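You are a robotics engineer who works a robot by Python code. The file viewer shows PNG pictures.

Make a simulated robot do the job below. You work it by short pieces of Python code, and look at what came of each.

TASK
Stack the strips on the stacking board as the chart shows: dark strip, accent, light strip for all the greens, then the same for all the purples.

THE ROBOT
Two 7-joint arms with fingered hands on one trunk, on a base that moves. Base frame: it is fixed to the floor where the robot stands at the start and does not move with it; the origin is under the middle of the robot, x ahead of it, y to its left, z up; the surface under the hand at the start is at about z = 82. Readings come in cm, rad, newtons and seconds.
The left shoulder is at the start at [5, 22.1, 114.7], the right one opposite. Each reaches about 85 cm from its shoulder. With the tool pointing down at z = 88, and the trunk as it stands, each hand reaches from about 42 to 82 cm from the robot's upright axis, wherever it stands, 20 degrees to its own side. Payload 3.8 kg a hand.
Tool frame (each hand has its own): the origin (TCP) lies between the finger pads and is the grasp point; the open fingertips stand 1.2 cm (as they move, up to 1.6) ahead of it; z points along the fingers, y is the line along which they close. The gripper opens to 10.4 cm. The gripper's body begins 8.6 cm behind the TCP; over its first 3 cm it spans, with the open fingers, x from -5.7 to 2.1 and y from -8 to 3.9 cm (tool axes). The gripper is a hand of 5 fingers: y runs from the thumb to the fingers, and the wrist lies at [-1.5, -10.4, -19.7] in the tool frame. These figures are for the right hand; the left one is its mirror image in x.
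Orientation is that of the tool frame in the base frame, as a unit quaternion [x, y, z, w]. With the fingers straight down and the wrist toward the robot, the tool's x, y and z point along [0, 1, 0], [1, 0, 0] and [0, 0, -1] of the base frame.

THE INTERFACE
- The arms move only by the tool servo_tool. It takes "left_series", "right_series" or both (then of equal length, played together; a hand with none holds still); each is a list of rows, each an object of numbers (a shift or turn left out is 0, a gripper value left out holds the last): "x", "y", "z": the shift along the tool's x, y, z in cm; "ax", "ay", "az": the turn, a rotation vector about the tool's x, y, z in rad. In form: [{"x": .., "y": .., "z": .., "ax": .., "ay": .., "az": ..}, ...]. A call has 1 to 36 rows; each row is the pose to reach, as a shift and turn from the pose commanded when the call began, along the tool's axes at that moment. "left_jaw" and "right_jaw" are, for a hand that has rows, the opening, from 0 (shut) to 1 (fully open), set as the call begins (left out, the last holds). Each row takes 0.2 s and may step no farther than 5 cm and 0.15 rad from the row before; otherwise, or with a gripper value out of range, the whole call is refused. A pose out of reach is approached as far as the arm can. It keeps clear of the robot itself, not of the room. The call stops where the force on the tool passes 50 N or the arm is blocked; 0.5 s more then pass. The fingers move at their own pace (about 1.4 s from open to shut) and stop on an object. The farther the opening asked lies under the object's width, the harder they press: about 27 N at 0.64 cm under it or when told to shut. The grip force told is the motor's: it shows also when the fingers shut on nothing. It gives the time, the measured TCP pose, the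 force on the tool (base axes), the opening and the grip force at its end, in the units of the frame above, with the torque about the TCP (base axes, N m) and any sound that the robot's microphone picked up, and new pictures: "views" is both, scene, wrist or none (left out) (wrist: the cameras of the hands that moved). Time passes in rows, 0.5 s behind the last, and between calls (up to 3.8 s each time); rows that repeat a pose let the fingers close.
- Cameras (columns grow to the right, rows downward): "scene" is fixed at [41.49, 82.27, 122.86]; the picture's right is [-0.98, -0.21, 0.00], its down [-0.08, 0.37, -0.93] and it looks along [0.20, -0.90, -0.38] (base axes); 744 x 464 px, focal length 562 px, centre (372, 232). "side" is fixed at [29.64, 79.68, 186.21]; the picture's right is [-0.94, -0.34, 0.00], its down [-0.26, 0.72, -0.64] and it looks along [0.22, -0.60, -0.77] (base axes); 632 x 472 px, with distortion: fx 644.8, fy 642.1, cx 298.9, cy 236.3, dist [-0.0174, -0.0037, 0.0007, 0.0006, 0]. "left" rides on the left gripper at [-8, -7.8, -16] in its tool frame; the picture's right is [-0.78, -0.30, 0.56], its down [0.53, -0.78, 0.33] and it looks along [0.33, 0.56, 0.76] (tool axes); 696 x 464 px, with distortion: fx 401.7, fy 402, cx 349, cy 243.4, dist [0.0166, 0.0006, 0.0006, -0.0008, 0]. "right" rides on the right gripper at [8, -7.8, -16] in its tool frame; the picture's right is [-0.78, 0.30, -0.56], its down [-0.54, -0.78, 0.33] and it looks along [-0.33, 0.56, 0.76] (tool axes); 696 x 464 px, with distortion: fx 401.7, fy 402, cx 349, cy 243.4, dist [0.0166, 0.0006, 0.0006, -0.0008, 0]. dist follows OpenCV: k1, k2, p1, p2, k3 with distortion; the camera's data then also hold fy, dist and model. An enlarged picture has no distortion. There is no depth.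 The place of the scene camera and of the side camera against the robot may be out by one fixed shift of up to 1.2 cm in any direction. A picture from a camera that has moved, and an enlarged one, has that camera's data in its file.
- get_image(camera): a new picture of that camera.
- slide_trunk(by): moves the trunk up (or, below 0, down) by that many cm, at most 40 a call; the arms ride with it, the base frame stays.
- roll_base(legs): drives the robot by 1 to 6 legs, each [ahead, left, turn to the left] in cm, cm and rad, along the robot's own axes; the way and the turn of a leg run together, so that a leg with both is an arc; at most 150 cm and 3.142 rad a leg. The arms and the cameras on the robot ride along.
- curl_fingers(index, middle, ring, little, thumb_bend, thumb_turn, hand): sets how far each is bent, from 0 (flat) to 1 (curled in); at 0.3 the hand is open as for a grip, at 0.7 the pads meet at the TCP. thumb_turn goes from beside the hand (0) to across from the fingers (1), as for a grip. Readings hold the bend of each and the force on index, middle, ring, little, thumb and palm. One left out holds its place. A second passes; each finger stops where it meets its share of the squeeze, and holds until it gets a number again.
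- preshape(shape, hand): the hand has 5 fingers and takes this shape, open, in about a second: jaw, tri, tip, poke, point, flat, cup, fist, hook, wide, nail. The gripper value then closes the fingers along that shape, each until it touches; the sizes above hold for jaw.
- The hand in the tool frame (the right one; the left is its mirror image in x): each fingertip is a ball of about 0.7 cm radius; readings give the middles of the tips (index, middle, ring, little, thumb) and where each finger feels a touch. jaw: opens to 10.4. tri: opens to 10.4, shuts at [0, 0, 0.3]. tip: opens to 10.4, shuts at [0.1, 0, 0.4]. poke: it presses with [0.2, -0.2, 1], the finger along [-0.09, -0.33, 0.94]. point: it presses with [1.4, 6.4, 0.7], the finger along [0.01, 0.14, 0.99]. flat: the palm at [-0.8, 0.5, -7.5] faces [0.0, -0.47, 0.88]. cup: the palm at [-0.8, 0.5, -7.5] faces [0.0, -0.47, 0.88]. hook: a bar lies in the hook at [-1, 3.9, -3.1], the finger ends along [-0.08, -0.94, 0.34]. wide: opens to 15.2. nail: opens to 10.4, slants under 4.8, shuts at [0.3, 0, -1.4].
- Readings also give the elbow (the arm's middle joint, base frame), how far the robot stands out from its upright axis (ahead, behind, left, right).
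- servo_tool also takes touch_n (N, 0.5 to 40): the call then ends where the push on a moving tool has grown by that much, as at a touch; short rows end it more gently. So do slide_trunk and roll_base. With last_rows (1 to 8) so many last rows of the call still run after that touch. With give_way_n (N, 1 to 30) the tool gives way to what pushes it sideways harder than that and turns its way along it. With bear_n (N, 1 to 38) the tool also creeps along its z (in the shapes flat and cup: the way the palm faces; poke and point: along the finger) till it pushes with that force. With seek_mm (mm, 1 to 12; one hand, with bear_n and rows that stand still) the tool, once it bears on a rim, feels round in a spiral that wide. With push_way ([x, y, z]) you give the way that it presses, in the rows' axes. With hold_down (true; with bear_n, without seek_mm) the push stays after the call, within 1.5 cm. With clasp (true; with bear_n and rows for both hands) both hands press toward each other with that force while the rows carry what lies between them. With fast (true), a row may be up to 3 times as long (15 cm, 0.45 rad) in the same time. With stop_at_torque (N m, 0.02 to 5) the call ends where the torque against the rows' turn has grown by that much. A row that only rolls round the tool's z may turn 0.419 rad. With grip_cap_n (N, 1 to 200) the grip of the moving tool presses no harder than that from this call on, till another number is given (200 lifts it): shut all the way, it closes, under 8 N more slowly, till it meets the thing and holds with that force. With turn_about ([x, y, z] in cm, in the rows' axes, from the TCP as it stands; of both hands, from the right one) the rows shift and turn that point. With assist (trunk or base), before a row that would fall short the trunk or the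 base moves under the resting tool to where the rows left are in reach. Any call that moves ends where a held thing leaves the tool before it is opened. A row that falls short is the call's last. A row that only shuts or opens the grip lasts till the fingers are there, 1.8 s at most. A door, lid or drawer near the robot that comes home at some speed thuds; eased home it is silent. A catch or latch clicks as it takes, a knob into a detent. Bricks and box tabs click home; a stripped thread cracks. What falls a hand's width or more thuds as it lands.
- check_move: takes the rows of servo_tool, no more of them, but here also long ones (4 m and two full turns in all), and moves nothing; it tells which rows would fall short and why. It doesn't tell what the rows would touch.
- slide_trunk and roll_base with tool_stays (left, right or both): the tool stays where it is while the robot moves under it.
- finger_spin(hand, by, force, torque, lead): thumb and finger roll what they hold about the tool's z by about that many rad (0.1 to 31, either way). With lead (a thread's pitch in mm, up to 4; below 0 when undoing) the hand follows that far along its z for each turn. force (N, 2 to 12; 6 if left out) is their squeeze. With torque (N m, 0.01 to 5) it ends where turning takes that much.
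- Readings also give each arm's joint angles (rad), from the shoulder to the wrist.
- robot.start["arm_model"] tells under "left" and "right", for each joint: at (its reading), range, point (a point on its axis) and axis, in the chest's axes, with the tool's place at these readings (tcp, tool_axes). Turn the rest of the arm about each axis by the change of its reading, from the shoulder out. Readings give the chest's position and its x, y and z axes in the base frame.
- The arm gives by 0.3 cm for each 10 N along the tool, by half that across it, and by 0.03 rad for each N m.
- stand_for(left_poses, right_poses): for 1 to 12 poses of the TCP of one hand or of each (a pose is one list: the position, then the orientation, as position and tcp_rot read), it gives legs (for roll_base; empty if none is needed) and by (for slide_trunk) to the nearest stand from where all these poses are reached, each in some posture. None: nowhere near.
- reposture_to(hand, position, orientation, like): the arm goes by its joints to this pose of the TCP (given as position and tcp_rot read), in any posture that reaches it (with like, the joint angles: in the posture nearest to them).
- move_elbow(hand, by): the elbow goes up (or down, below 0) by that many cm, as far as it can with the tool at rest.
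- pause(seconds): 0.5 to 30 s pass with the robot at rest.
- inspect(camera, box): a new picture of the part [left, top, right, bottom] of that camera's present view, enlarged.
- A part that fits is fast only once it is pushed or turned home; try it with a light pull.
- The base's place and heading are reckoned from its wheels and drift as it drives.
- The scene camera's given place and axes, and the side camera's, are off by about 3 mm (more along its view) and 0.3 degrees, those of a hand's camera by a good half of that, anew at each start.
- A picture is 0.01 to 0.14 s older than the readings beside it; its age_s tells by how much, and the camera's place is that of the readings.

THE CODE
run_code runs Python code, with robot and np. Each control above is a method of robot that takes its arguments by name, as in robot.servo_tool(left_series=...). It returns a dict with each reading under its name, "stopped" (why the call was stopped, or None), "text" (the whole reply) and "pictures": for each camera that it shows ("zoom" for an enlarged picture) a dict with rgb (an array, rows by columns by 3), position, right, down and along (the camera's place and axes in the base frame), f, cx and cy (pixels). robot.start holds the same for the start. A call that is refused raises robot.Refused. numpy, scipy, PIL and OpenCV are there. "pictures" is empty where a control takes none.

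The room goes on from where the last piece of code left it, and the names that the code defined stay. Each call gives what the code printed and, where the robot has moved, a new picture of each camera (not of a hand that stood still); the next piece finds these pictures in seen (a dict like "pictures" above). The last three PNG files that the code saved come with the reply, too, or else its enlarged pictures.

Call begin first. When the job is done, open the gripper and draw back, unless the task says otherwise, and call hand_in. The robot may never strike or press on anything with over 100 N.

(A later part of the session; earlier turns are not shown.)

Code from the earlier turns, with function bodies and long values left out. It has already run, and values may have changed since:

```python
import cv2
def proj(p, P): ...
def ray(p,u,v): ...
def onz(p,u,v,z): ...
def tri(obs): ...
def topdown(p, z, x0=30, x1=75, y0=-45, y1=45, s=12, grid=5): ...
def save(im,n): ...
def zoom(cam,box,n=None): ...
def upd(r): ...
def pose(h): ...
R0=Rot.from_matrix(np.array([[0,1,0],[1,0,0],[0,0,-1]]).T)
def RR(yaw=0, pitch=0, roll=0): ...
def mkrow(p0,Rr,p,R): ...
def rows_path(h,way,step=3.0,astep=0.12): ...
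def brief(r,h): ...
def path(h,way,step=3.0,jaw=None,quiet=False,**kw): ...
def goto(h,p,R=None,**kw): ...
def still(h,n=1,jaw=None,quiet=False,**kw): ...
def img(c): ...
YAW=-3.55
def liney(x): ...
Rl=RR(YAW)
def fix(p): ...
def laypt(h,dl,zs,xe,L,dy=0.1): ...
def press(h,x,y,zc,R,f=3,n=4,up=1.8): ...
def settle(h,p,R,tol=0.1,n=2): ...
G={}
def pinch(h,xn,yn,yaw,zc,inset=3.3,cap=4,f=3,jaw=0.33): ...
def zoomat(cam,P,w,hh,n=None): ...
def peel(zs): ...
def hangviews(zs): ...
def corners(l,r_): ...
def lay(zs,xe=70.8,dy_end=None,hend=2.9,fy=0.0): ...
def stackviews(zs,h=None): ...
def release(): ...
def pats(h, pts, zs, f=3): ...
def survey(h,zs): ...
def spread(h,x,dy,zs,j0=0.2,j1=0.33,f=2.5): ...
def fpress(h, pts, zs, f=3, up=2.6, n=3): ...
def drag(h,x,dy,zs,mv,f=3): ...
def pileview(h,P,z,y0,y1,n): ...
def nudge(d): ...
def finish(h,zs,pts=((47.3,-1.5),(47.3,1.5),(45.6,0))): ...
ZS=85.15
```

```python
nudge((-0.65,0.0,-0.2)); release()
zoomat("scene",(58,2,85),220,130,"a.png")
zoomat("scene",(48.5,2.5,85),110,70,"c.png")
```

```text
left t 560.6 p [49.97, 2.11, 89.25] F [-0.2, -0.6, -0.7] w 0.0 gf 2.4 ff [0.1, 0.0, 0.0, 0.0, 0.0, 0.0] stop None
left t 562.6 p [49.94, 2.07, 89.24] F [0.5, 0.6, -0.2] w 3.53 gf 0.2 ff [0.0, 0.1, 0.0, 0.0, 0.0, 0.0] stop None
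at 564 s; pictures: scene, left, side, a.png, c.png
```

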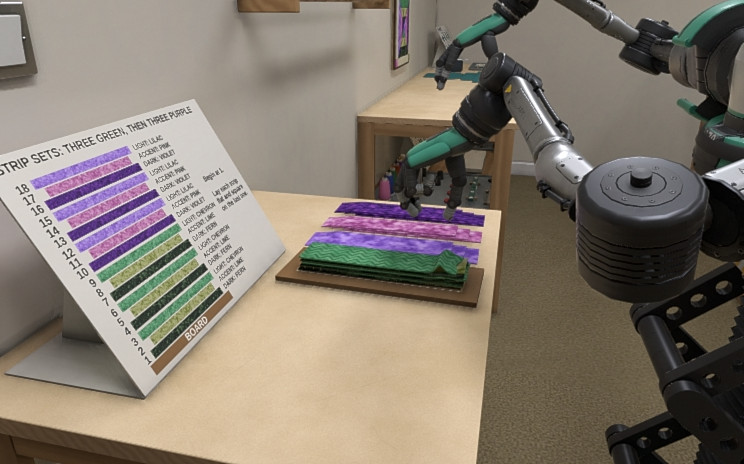

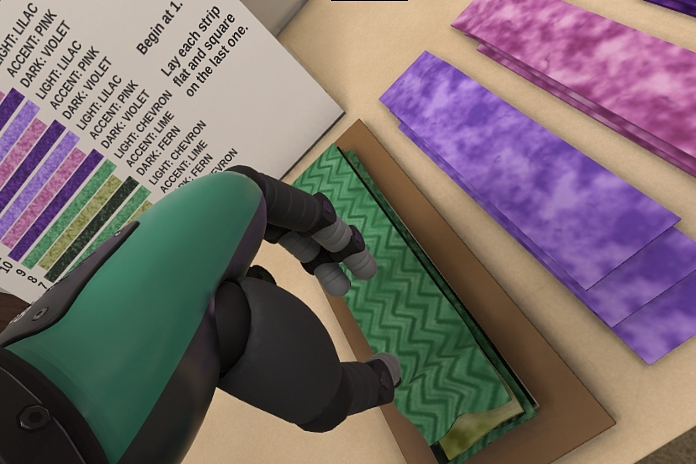

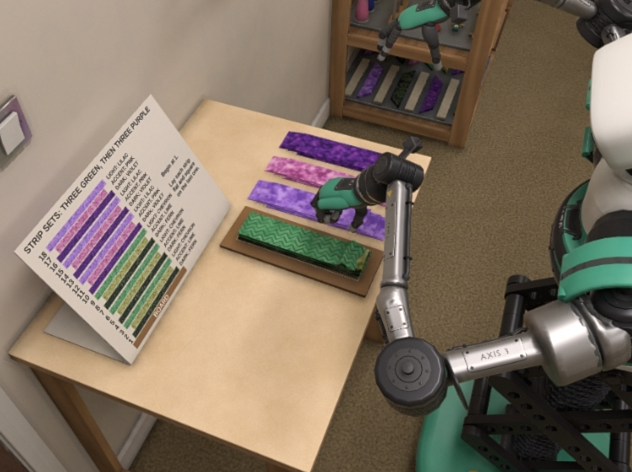

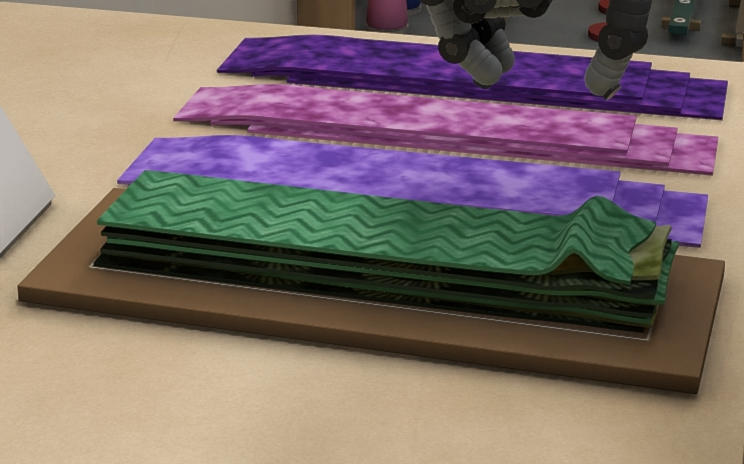

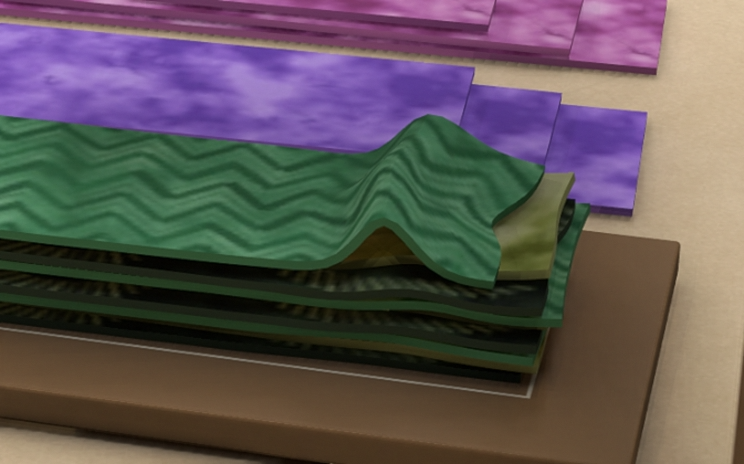

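```python
r=fpress("left",[(47.7,0.1)],85.13,up=2.6,n=4)
finish("left",85.13,pts=((47.3,-1.4),(47.4,1.6),(45.7,0.2)))
```

```text
left t 568.0 p [41.83, 2.9, 86.31] F [-0.1, -0.1, 1.3] w 10.36 gf 0.0 ff [0.0, 0.1, 0.1, 0.0, 0.0, 0.0] stop None
left t 573.0 p [41.58, 1.49, 86.29] F [-0.2, -0.2, 1.9] w 10.36 gf 0.0 ff [0.1, 0.1, 0.0, 0.1, 0.1, 0.1] stop None
left t 576.6 p [41.72, 4.51, 86.36] F [0.4, 1.0, 1.1] w 10.38 gf 0.1 ff [0.1, 0.0, 0.0, 0.1, 0.0, 0.0] stop None
left t 580.2 p [39.85, 3.15, 86.28] F [-1.2, 0.0, 1.7] w 10.35 gf 0.0 ff [0.1, 0.0, 0.0, 0.0, 0.1, 0.0] stop None
at 584 s; pictures: scene, left, side, b.png, a.png, c.png
```

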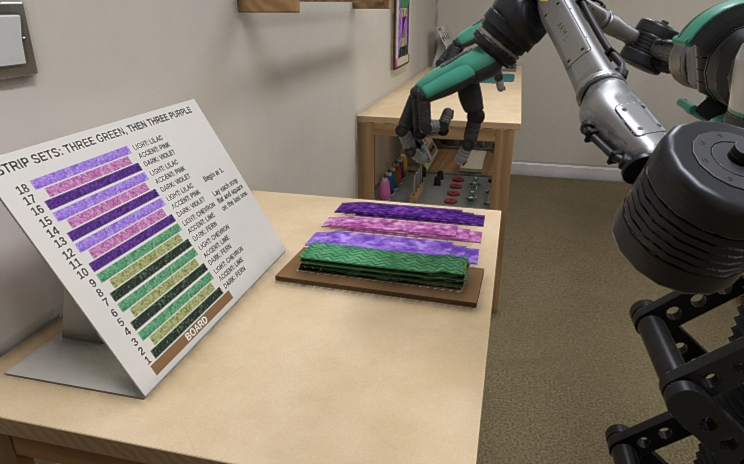

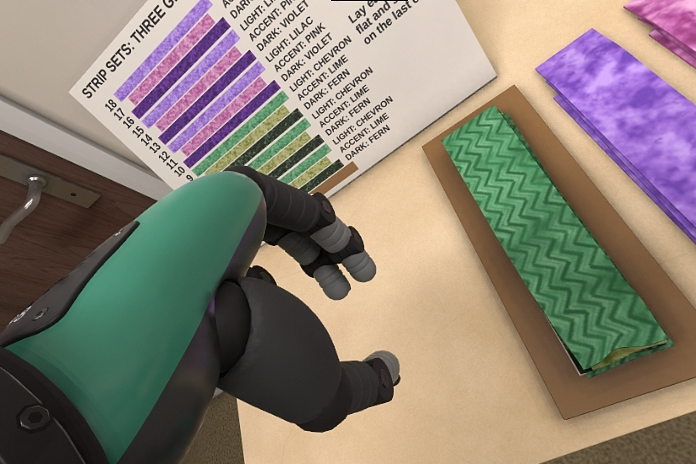

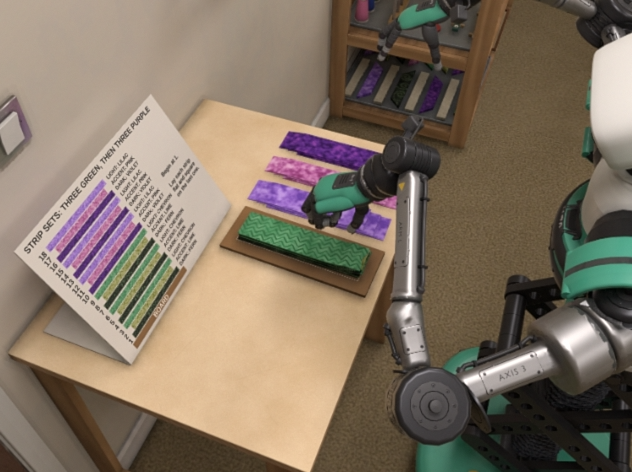

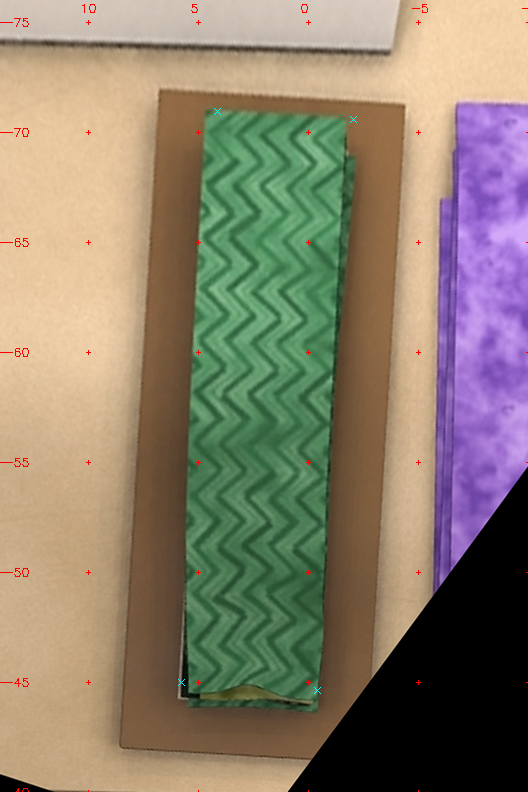

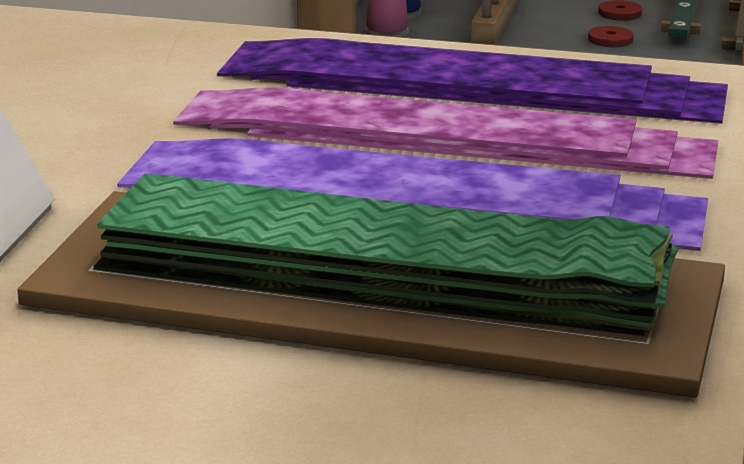

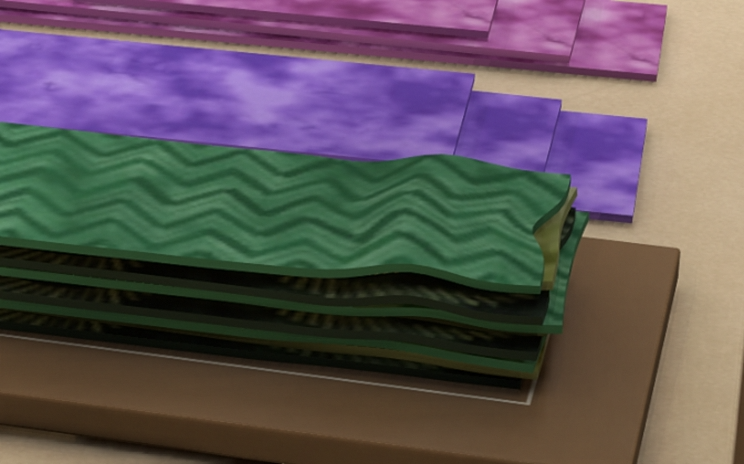

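```python
goto("left",(44,34,106),R0)
goto("left",(32,44,106),RR(25))
upd(robot.preshape(shape="tri",hand="right"))
still("right",1,jaw=0.33)
zc=pileview("right",(46,-24,103),82.72,-36,-2,"c.png")
zc=survey("right",85.3)
```

```text
left t 586.5 p [44.01, 33.74, 105.79] F [-0.1, 0.3, -0.6] w 3.55 gf 0.1 ff [0.1, 0.0, 0.0, 0.0, 0.1, 0.0] stop None
left t 588.1 p [31.95, 44.02, 106.02] F [-0.6, 0.5, 0.4] w 3.55 gf 0.0 ff [0.0, 0.0, 0.0, 0.0, 0.1, 0.1] stop None
right t 590.7 p [46.87, -32.89, 108.33] F [0.9, 0.4, 0.0] w 3.4 gf 0.0 ff [0.1, 0.0, 0.0, 0.0, 0.0, 0.0] stop None
at 595 s; pictures: scene, right, left, side, c.png, b.png, a.png
```

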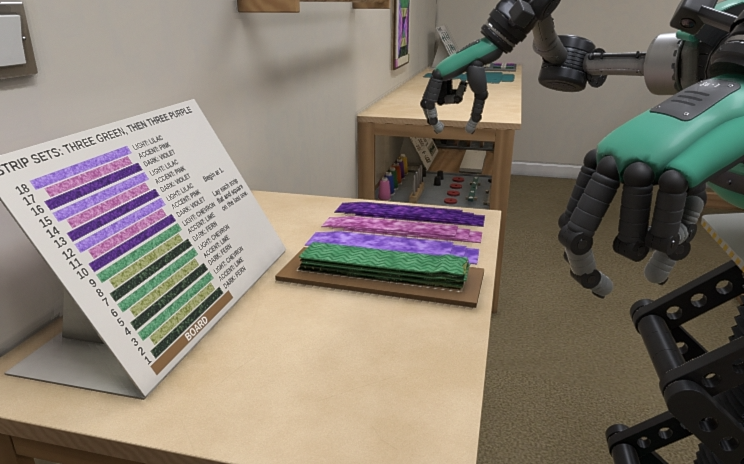

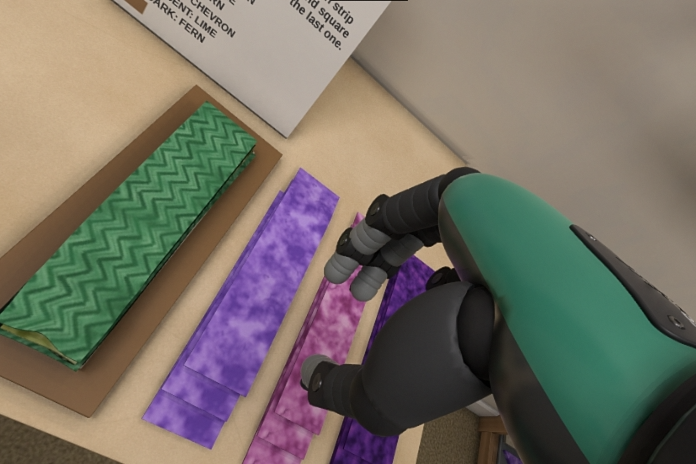

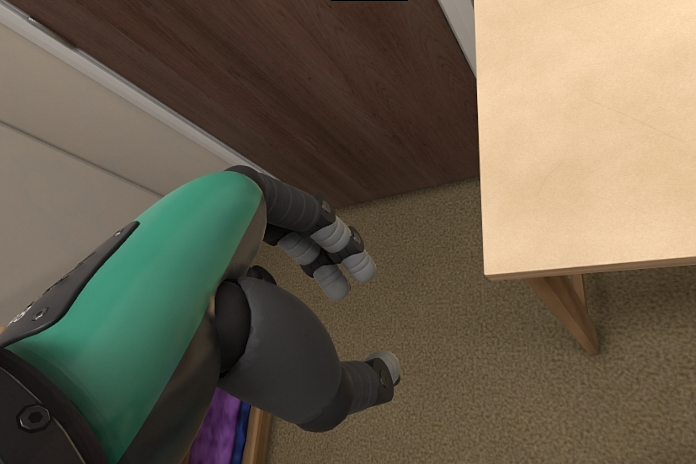

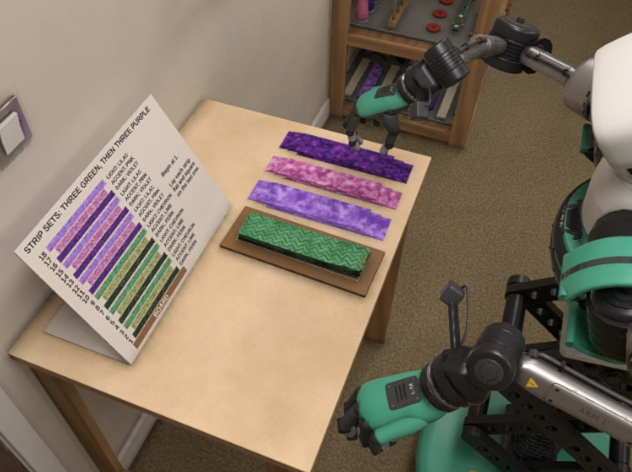

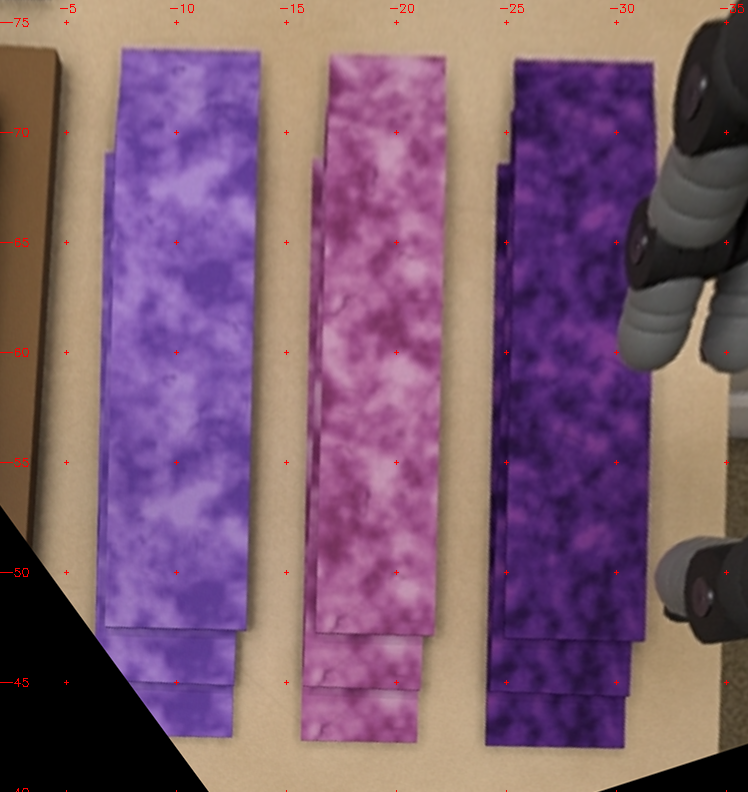

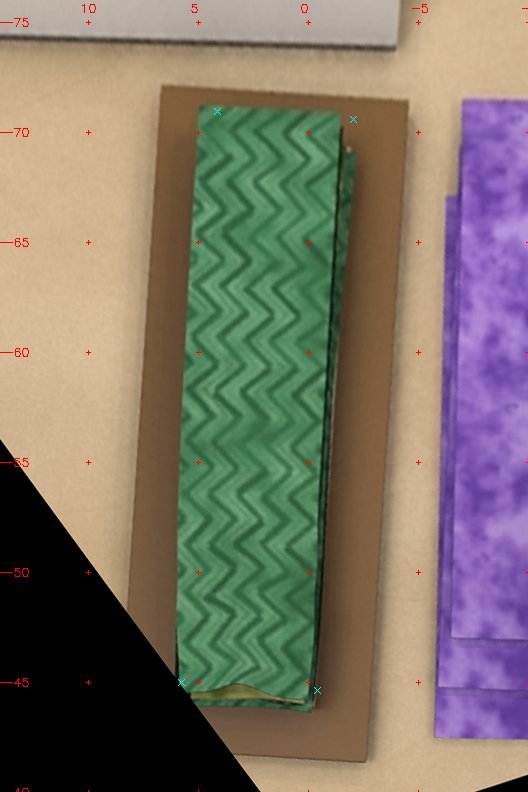

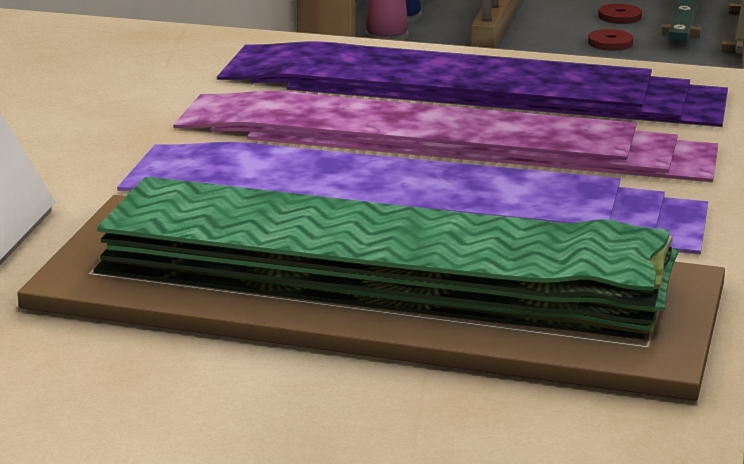

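```python
goto("right",(49,-24,98),R0,quiet=True)
pinch("right",46.9,-28.2,-1.0,83.87,inset=3.3,cap=3)
zoomat("scene",(54,-28,86),160,100,"a.png")
```

```text
right t 601.4 p [50.46, -28.44, 83.91] F [-0.6, 0.3, 3.4] w 3.42 gf 0.1 ff [0.1, 0.1, 0.0, 0.0, 0.0, 0.0] stop None
right t 603.7 p [50.39, -28.41, 83.92] F [0.4, 0.1, 3.9] w 0.01 gf 2.6 ff [0.0, 0.0, 0.0, 0.0, 0.0, 0.1] stop None
inset 3.49 dy -0.15 [[0.88, 0.49, 0.42], [-0.83, 0.55, 0.57], [-2.46, -0.77, -6.0], [-3.65, -0.71, -6.64], [0.04, -1.01, 0.44]]
right t 605.4 p [50.89, -28.4, 87.79] F [-0.6, -0.8, -0.3] w 0.01 gf 3.2 ff [0.0, 0.0, 0.1, 0.0, 0.0, 0.0] stop None
at 605 s; pictures: scene, right, side, a.png
```

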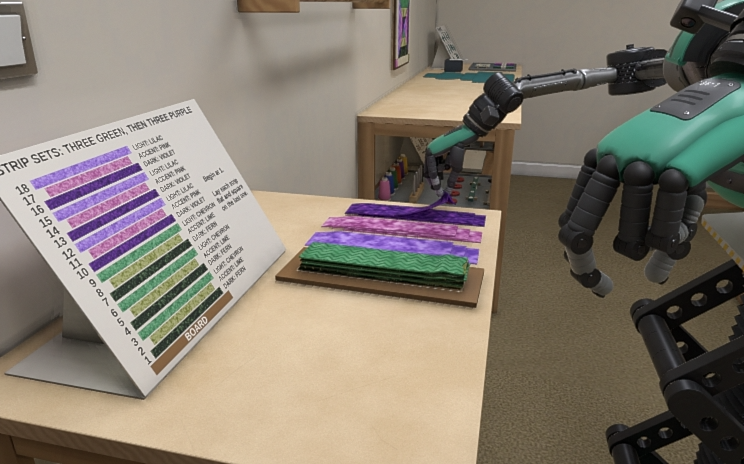

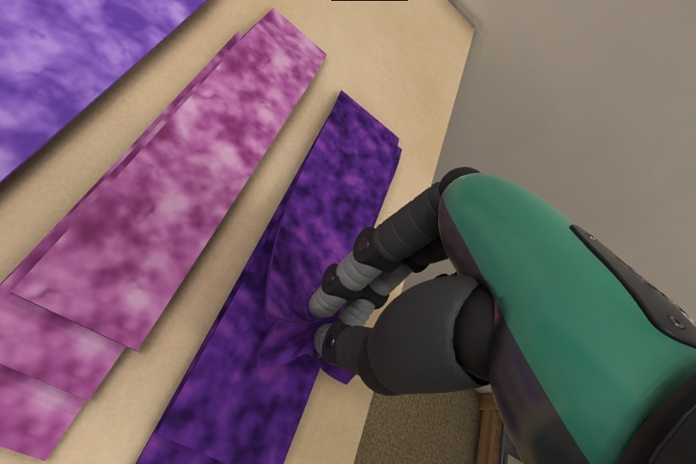

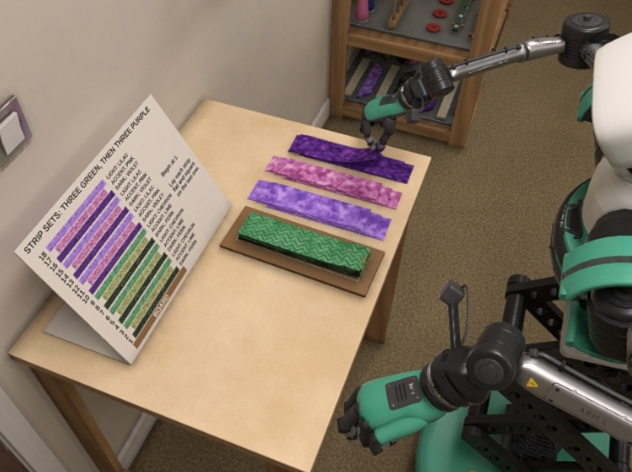

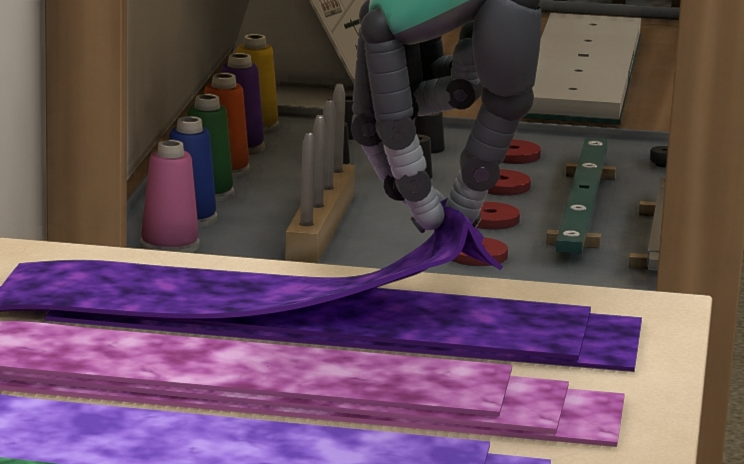

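```python
def hangviews(zs):
    h=G["h"]
    Z={}
    Z["a"]=fix(zoomat("scene",(69,1,zs+2),130,85,"a.png"))
    Z["b"]=fix(zoomat("side",(69,1,zs+2),110,82,"b.png"))
    Z["c"]=zoom(h,[400,290,600,424] if h=="left" else [110,290,310,424],"c.png")
    return Z
ZS=85.4
peel(ZS); upd(robot.pause(seconds=3)); Z=hangviews(ZS)
```

```text
right t 616.9 p [70.27, 0.94, 111.36] F [-0.2, -0.4, 0.7] w 0.01 gf 2.7 ff [0.1, 0.0, 0.0, 0.1, 0.0, 0.0] stop None
at 620 s; pictures: scene, right, side, a.png, b.png, c.png
```

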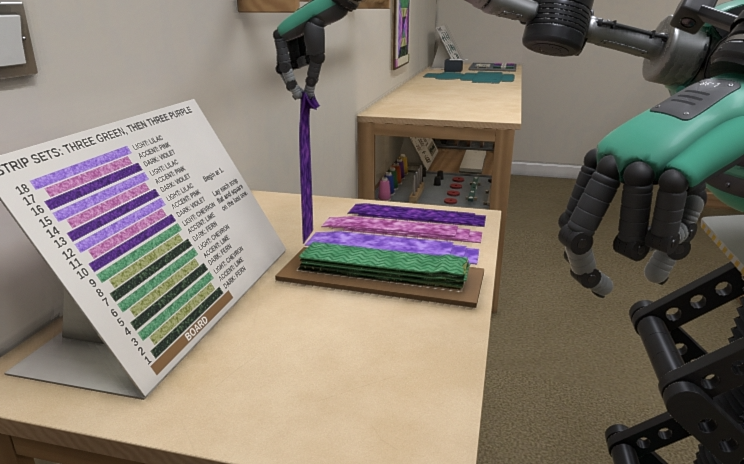

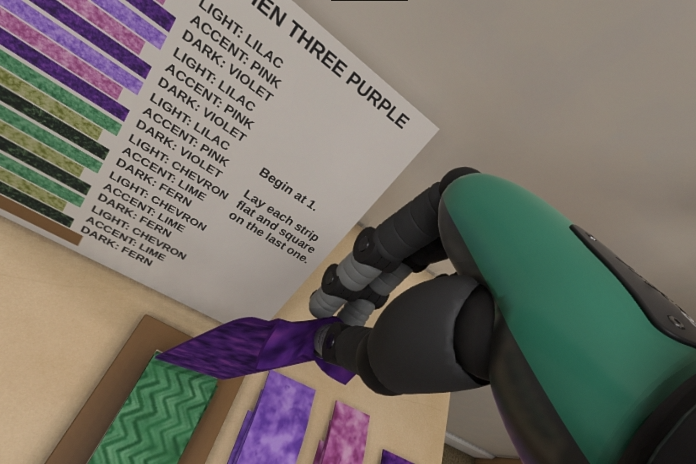

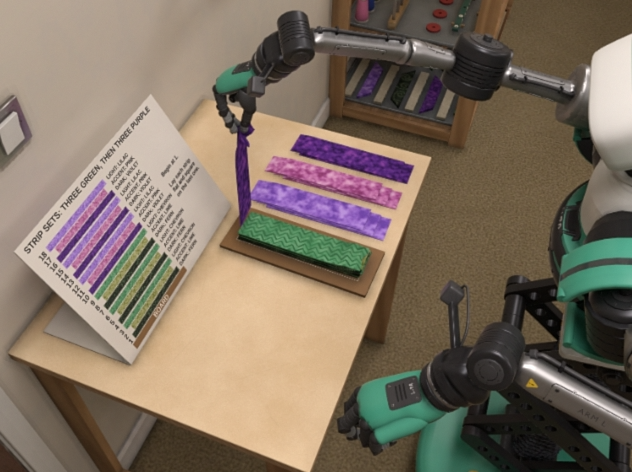

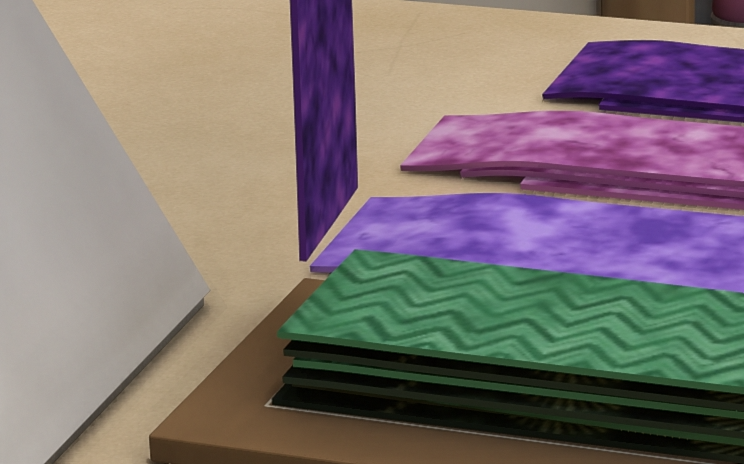

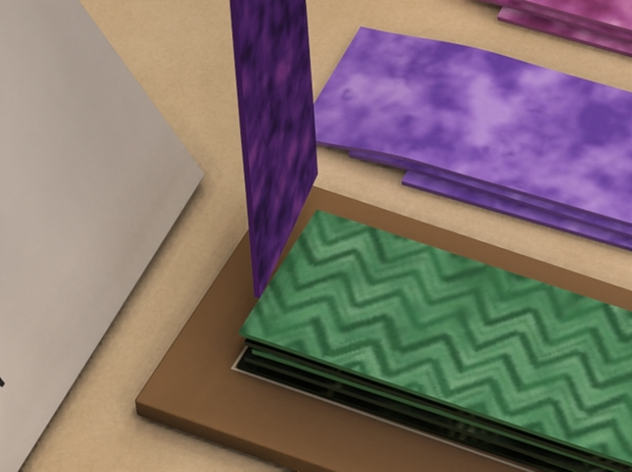

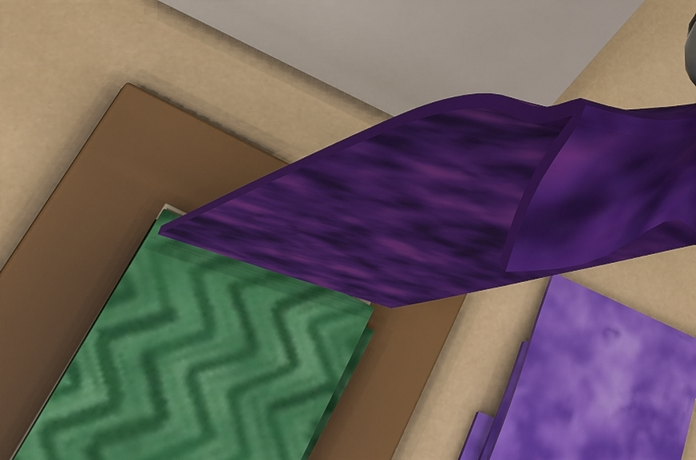

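```python
corners([(306,262),(260,299),(159,234)],[(358,187),(317,176),(393,307)])
print(tri([(Z["a"],279,330),(Z["b"],241,332),(Z["c"],164,208)]))
print(tri([(Z["a"],355,250),(Z["b"],317,210),(Z["c"],373,308)]))
lay(ZS+0.05,xe=70.7,fy=0.25,hend=3.5,dy_end=G["dy"]+0.25); stackviews(ZS)
```

```text
[69.64  4.94 88.14] [array([ 3. , -2.2]), array([-3.6,  3. ]), array([2.3, 1.8])]
[70.14 -1.38 87.9 ] [array([ 2.4, -0.8]), array([-3.1,  1.4]), array([1.1, 1.6])]
mid-tcp [ -0.38   0.83 -23.33] yaw 4.5 width 6.35
(array([70.63,  4.86, 85.84]), [array([ 2.5, -2.3]), array([-4.7,  2.9]), array([1.8, 3.8])])
(array([70.33, -1.49, 85.77]), [array([ 3.2, -2.1]), array([-3.5,  3.4]), array([2.6, 1.1])])
right t 630.8 p [50.2, 2.47, 89.58] F [-0.6, -0.4, 0.6] w 0.01 gf 2.7 ff [0.0, 0.0, 0.1, 0.0, 0.0, 0.0] stop None
at 631 s; pictures: scene, right, side, a.png, b.png
```

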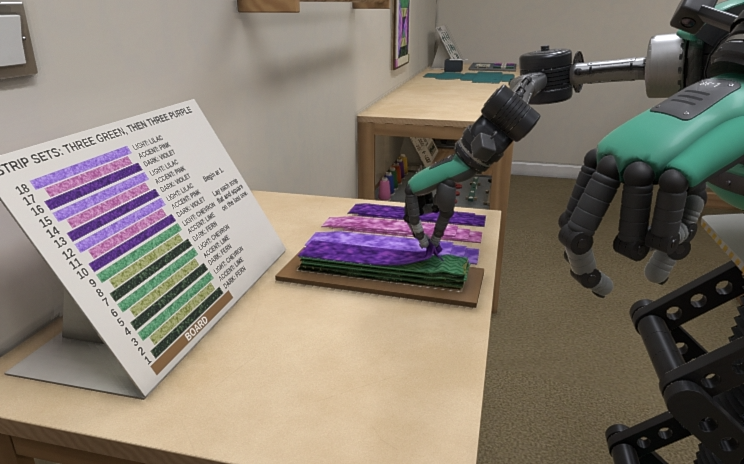

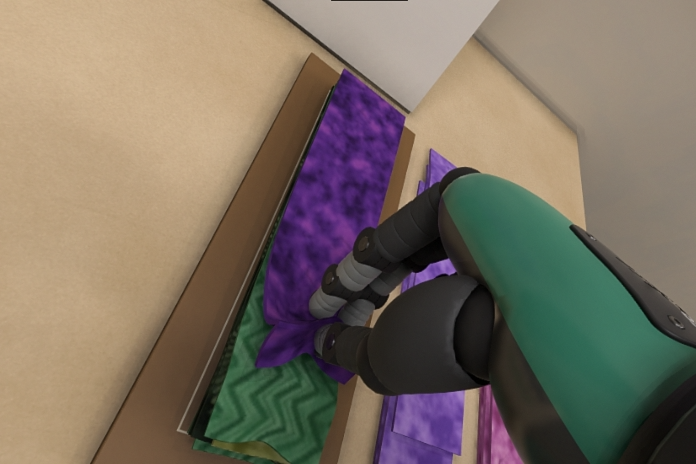

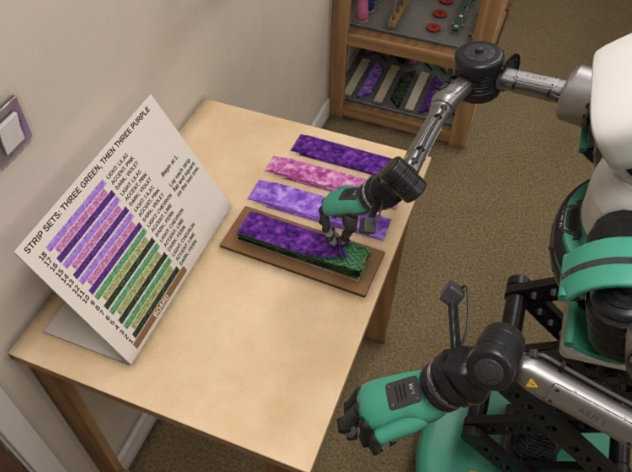

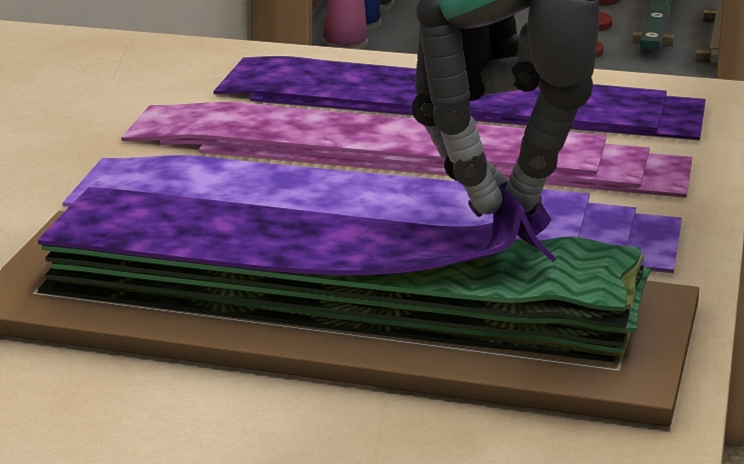

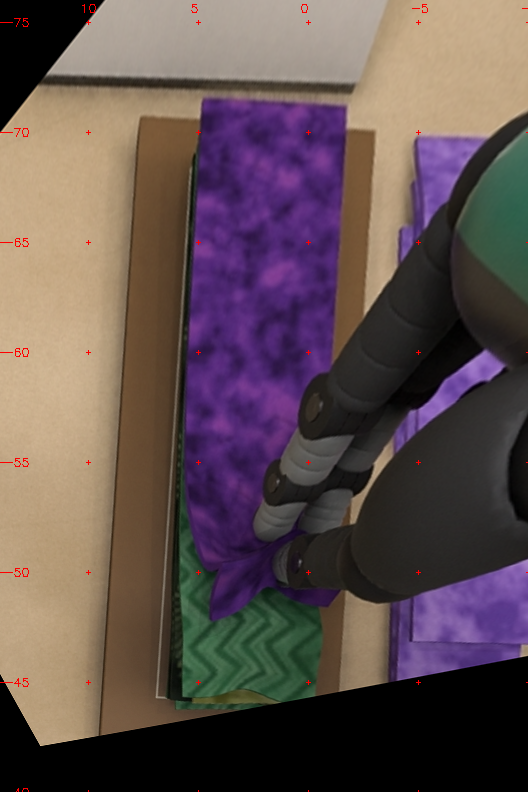

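```python
nudge((-0.15,0.1,0.0)); release()
zoomat("scene",(58,2,85.5),220,130,"a.png")
zoomat("scene",(48.5,2.5,85.5),110,70,"c.png")
```

```text
right t 631.3 p [50.25, 2.49, 89.69] F [0.6, -0.5, -0.5] w 0.01 gf 3.0 ff [0.1, 0.1, 0.0, 0.1, 0.0, 0.0] stop None
right t 633.3 p [50.26, 2.5, 89.67] F [1.0, 0.4, -0.2] w 3.54 gf 0.1 ff [0.0, 0.0, 0.0, 0.0, 0.0, 0.0] stop None
at 634 s; pictures: scene, right, side, a.png, c.png
```

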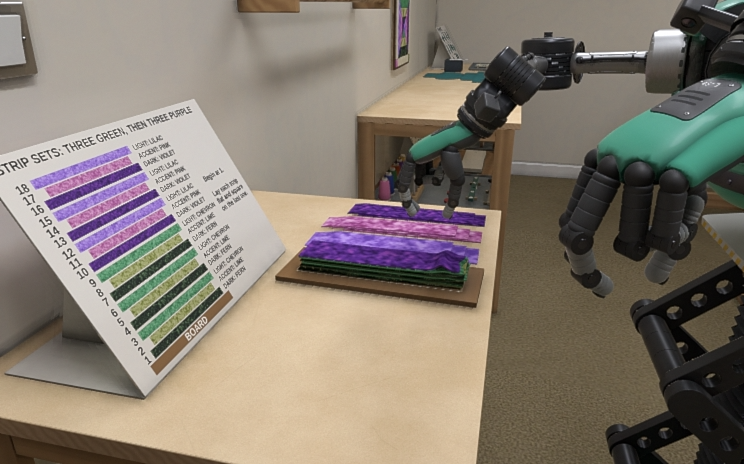

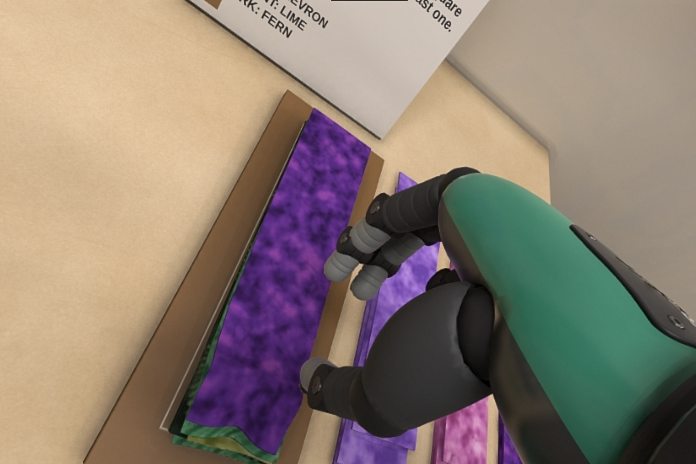

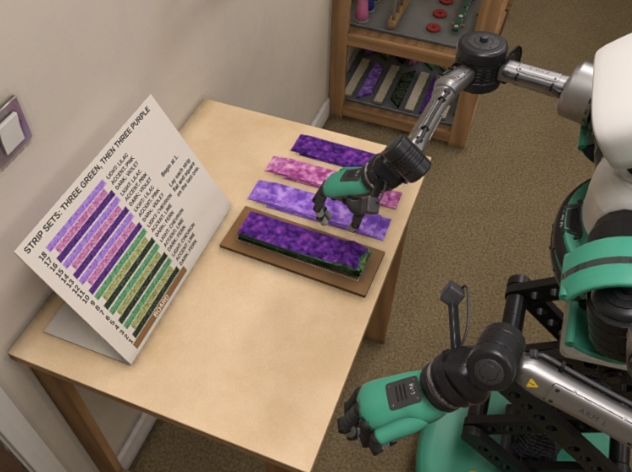

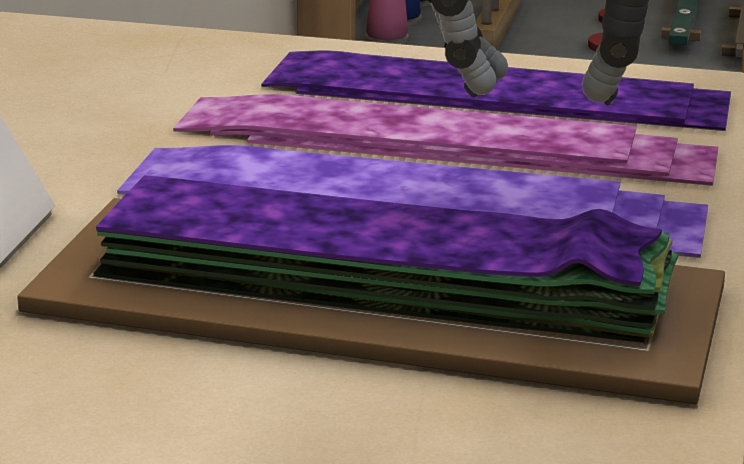

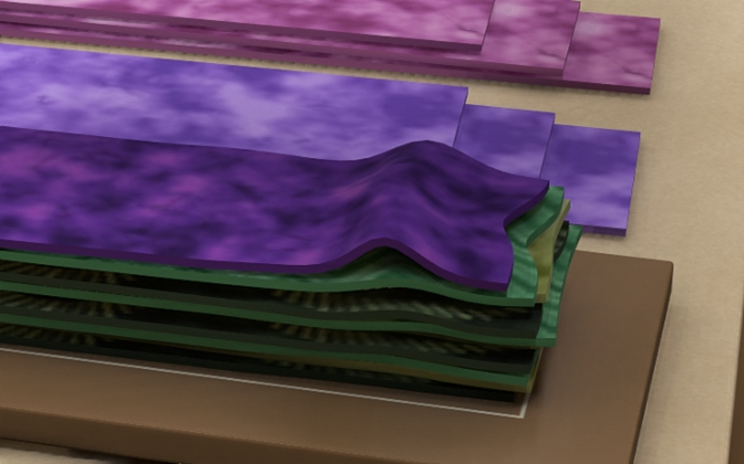

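```python
def survey(h,zs):
    P=(48,12,103+zs-83) if h=="left" else (47,-7,103+zs-83)
    goto(h,P,R0,jaw=0.33,quiet=True); still(h,2,quiet=True)
    zc=img(h); im=topdown(zc,zs,40,76,-10,14,s=22)
    d=np.array([np.cos(np.radians(YAW)),np.sin(np.radians(YAW))]); n=np.array([-d[1],d[0]])
    for a in(-13,13):
        for b in(-3.1,3.1):
            q=np.array([57.8,1.86+(0.25 if h=="right" else 0)])+a*d+b*n
            cv2.drawMarker(im,(int(round((14-q[1])*22)),int(round((76-q[0])*22))),(0,255,255),cv2.MARKER_TILTED_CROSS,7,1)
    save(im,"b.png")
    zoomat("scene",(58,2,zs),220,130,"a.png")
    return zc
def finish(h,n,pts):
    zcomp=83.05+0.232*n; ztop=83.05+0.3*n
    r=fpress(h,list(pts),zcomp,up=2.6+0.07*n,n=4)
    p,_=pose(h); goto(h,p+[1,0,5],Rl,quiet=True)
    zc=survey(h,ztop)
    zoomat("scene",(48.5,2.5,ztop-0.8),110,70,"c.png")
finish("right",10,((47.7,0.1),(47.4,-1.2),(47.4,1.5),(45.7,0.2)))
```

```text
right t 639.1 p [41.88, 2.99, 86.7] F [-0.5, -0.5, 2.3] w 9.8 gf 0.0 ff [0.1, 0.0, 0.0, 0.1, 0.0, 0.1] stop None
right t 643.5 p [41.73, 1.64, 86.33] F [0.5, -1.0, 1.7] w 9.8 gf 0.1 ff [0.1, 0.0, 0.0, 0.0, 0.0, 0.1] stop None
right t 648.2 p [41.58, 4.36, 86.65] F [0.3, 0.1, 1.0] w 9.85 gf 0.1 ff [0.1, 0.1, 0.0, 0.0, 0.0, 0.0] stop None
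right t 652.6 p [40.05, 3.35, 86.57] F [-0.5, 0.6, 1.7] w 9.79 gf 0.2 ff [0.1, 0.1, 0.1, 0.1, 0.0, 0.1] stop None
at 657 s; pictures: scene, right, side, b.png, a.png, c.png
```

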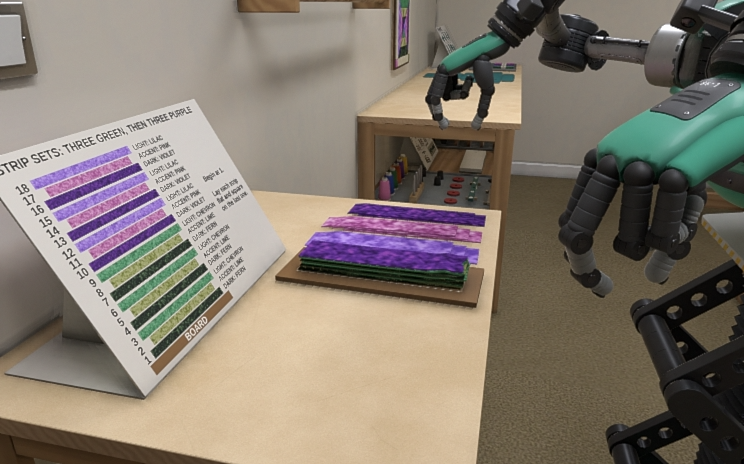

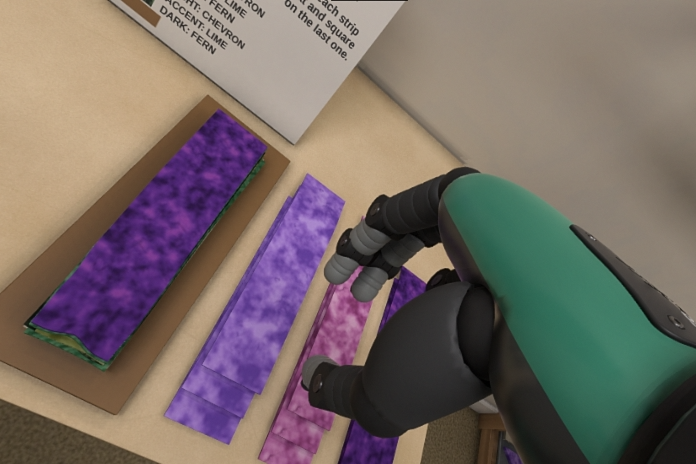

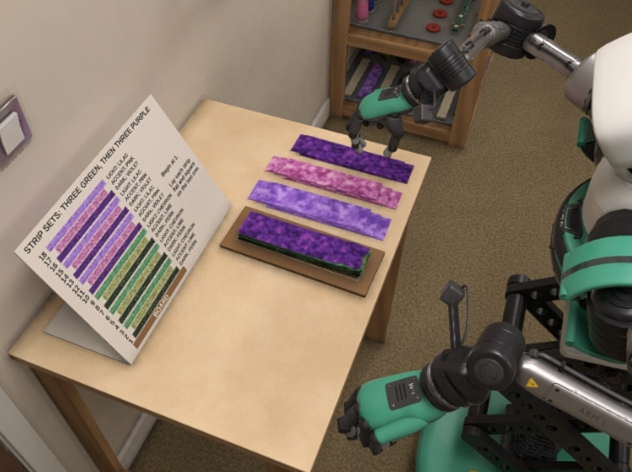

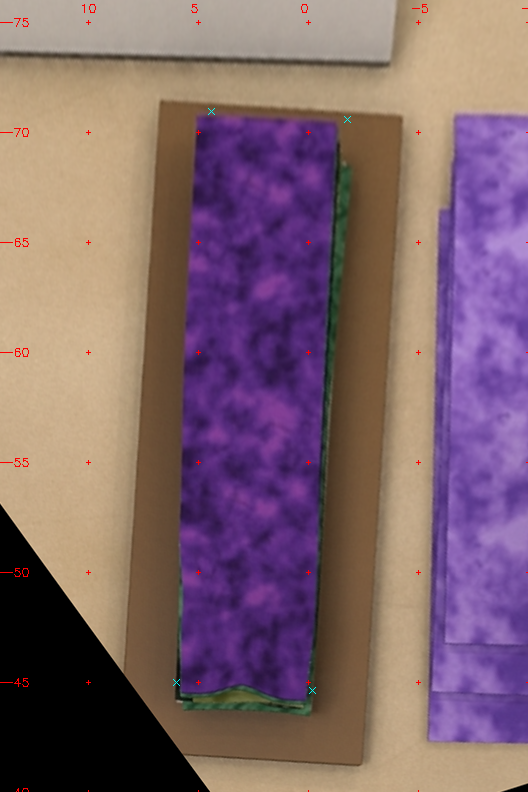

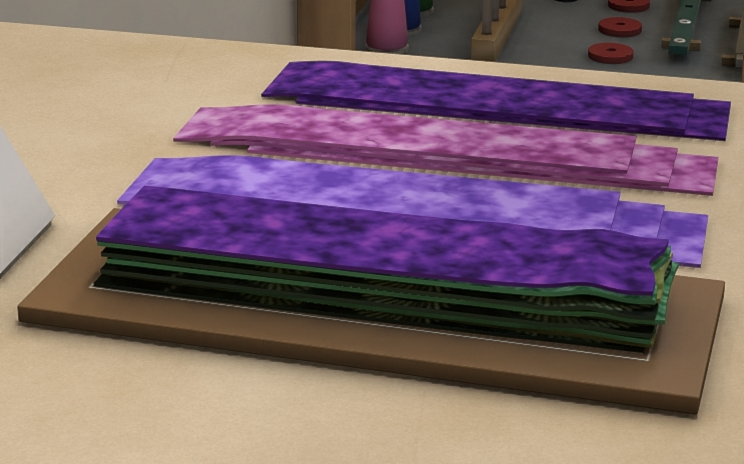

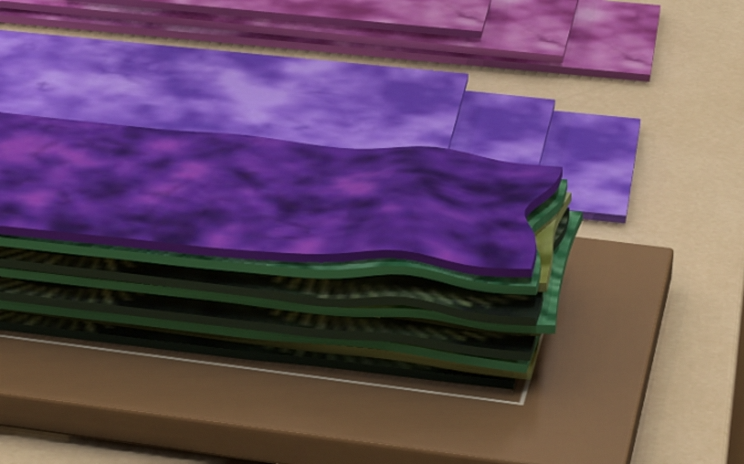

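```python
goto("right",(49,-17,98),R0,quiet=True)
pinch("right",47.1,-19.05,-1.4,83.87,inset=3.2,cap=3)
zoomat("scene",(54,-19,86),160,100,"a.png")
```

```text
right t 663.6 p [50.37, -19.04, 83.85] F [0.9, 0.8, 3.0] w 3.45 gf 0.1 ff [0.0, 0.1, 0.0, 0.0, 0.1, 0.0] stop None
right t 665.9 p [50.3, -18.95, 83.96] F [-0.3, -0.6, 3.3] w 0.0 gf 3.1 ff [0.1, 0.1, 0.0, 0.1, 0.0, 0.0] stop None
inset 3.20 dy 0.18 [[0.88, 0.29, 0.37], [-0.84, 0.42, 0.39], [-2.5, -0.72, -5.99], [-3.58, -0.74, -6.58], [-0.16, -1.34, 0.38]]
right t 667.7 p [50.85, -19.19, 87.75] F [1.1, 0.1, 0.1] w 0.0 gf 3.5 ff [0.1, 0.0, 0.0, 0.0, 0.0, 0.0] stop None
at 668 s; pictures: scene, right, side, a.png
```

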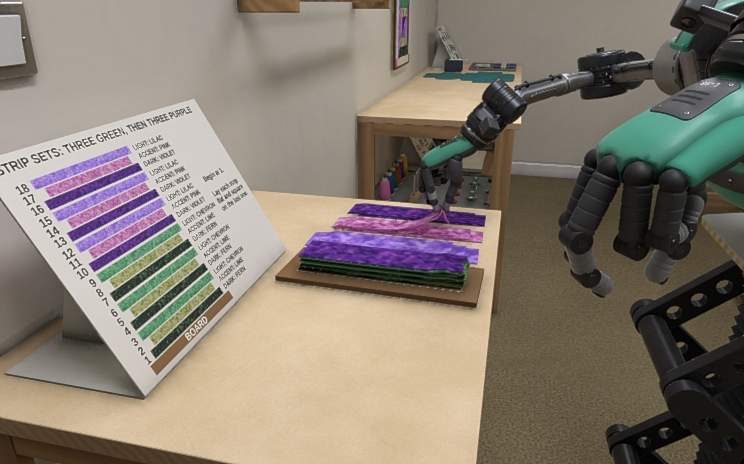

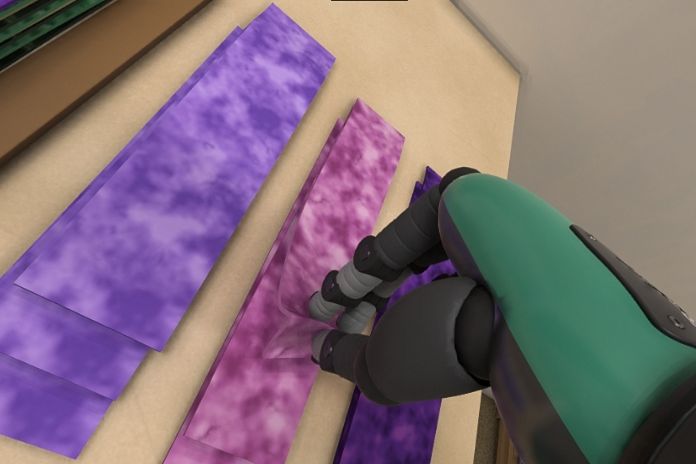

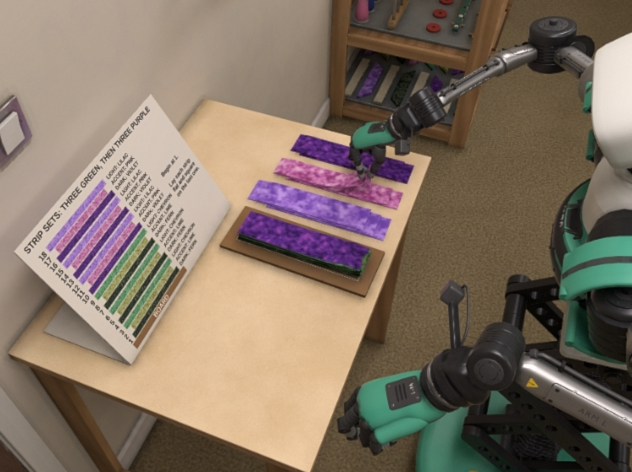

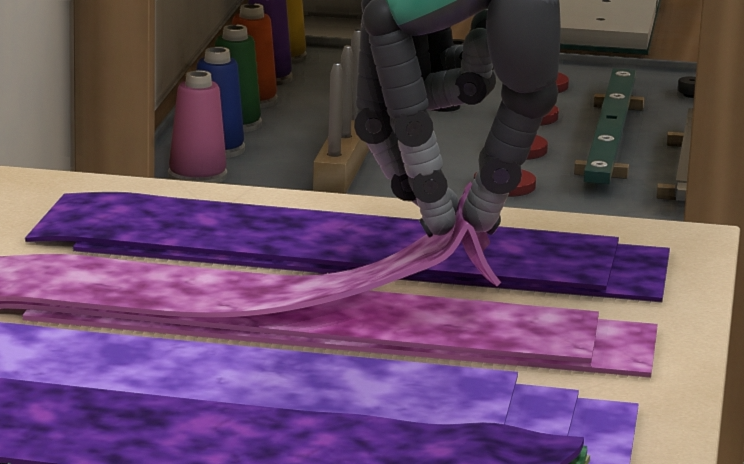

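```python
ZS=86.0
peel(ZS); upd(robot.pause(seconds=3)); Z=hangviews(ZS)
```

```text
right t 678.2 p [70.35, 1.25, 111.96] F [-0.2, -1.0, 0.3] w 0.0 gf 3.5 ff [0.0, 0.0, 0.1, 0.0, 0.1, 0.1] stop None
at 681 s; pictures: scene, right, side, a.png, b.png, c.png
```

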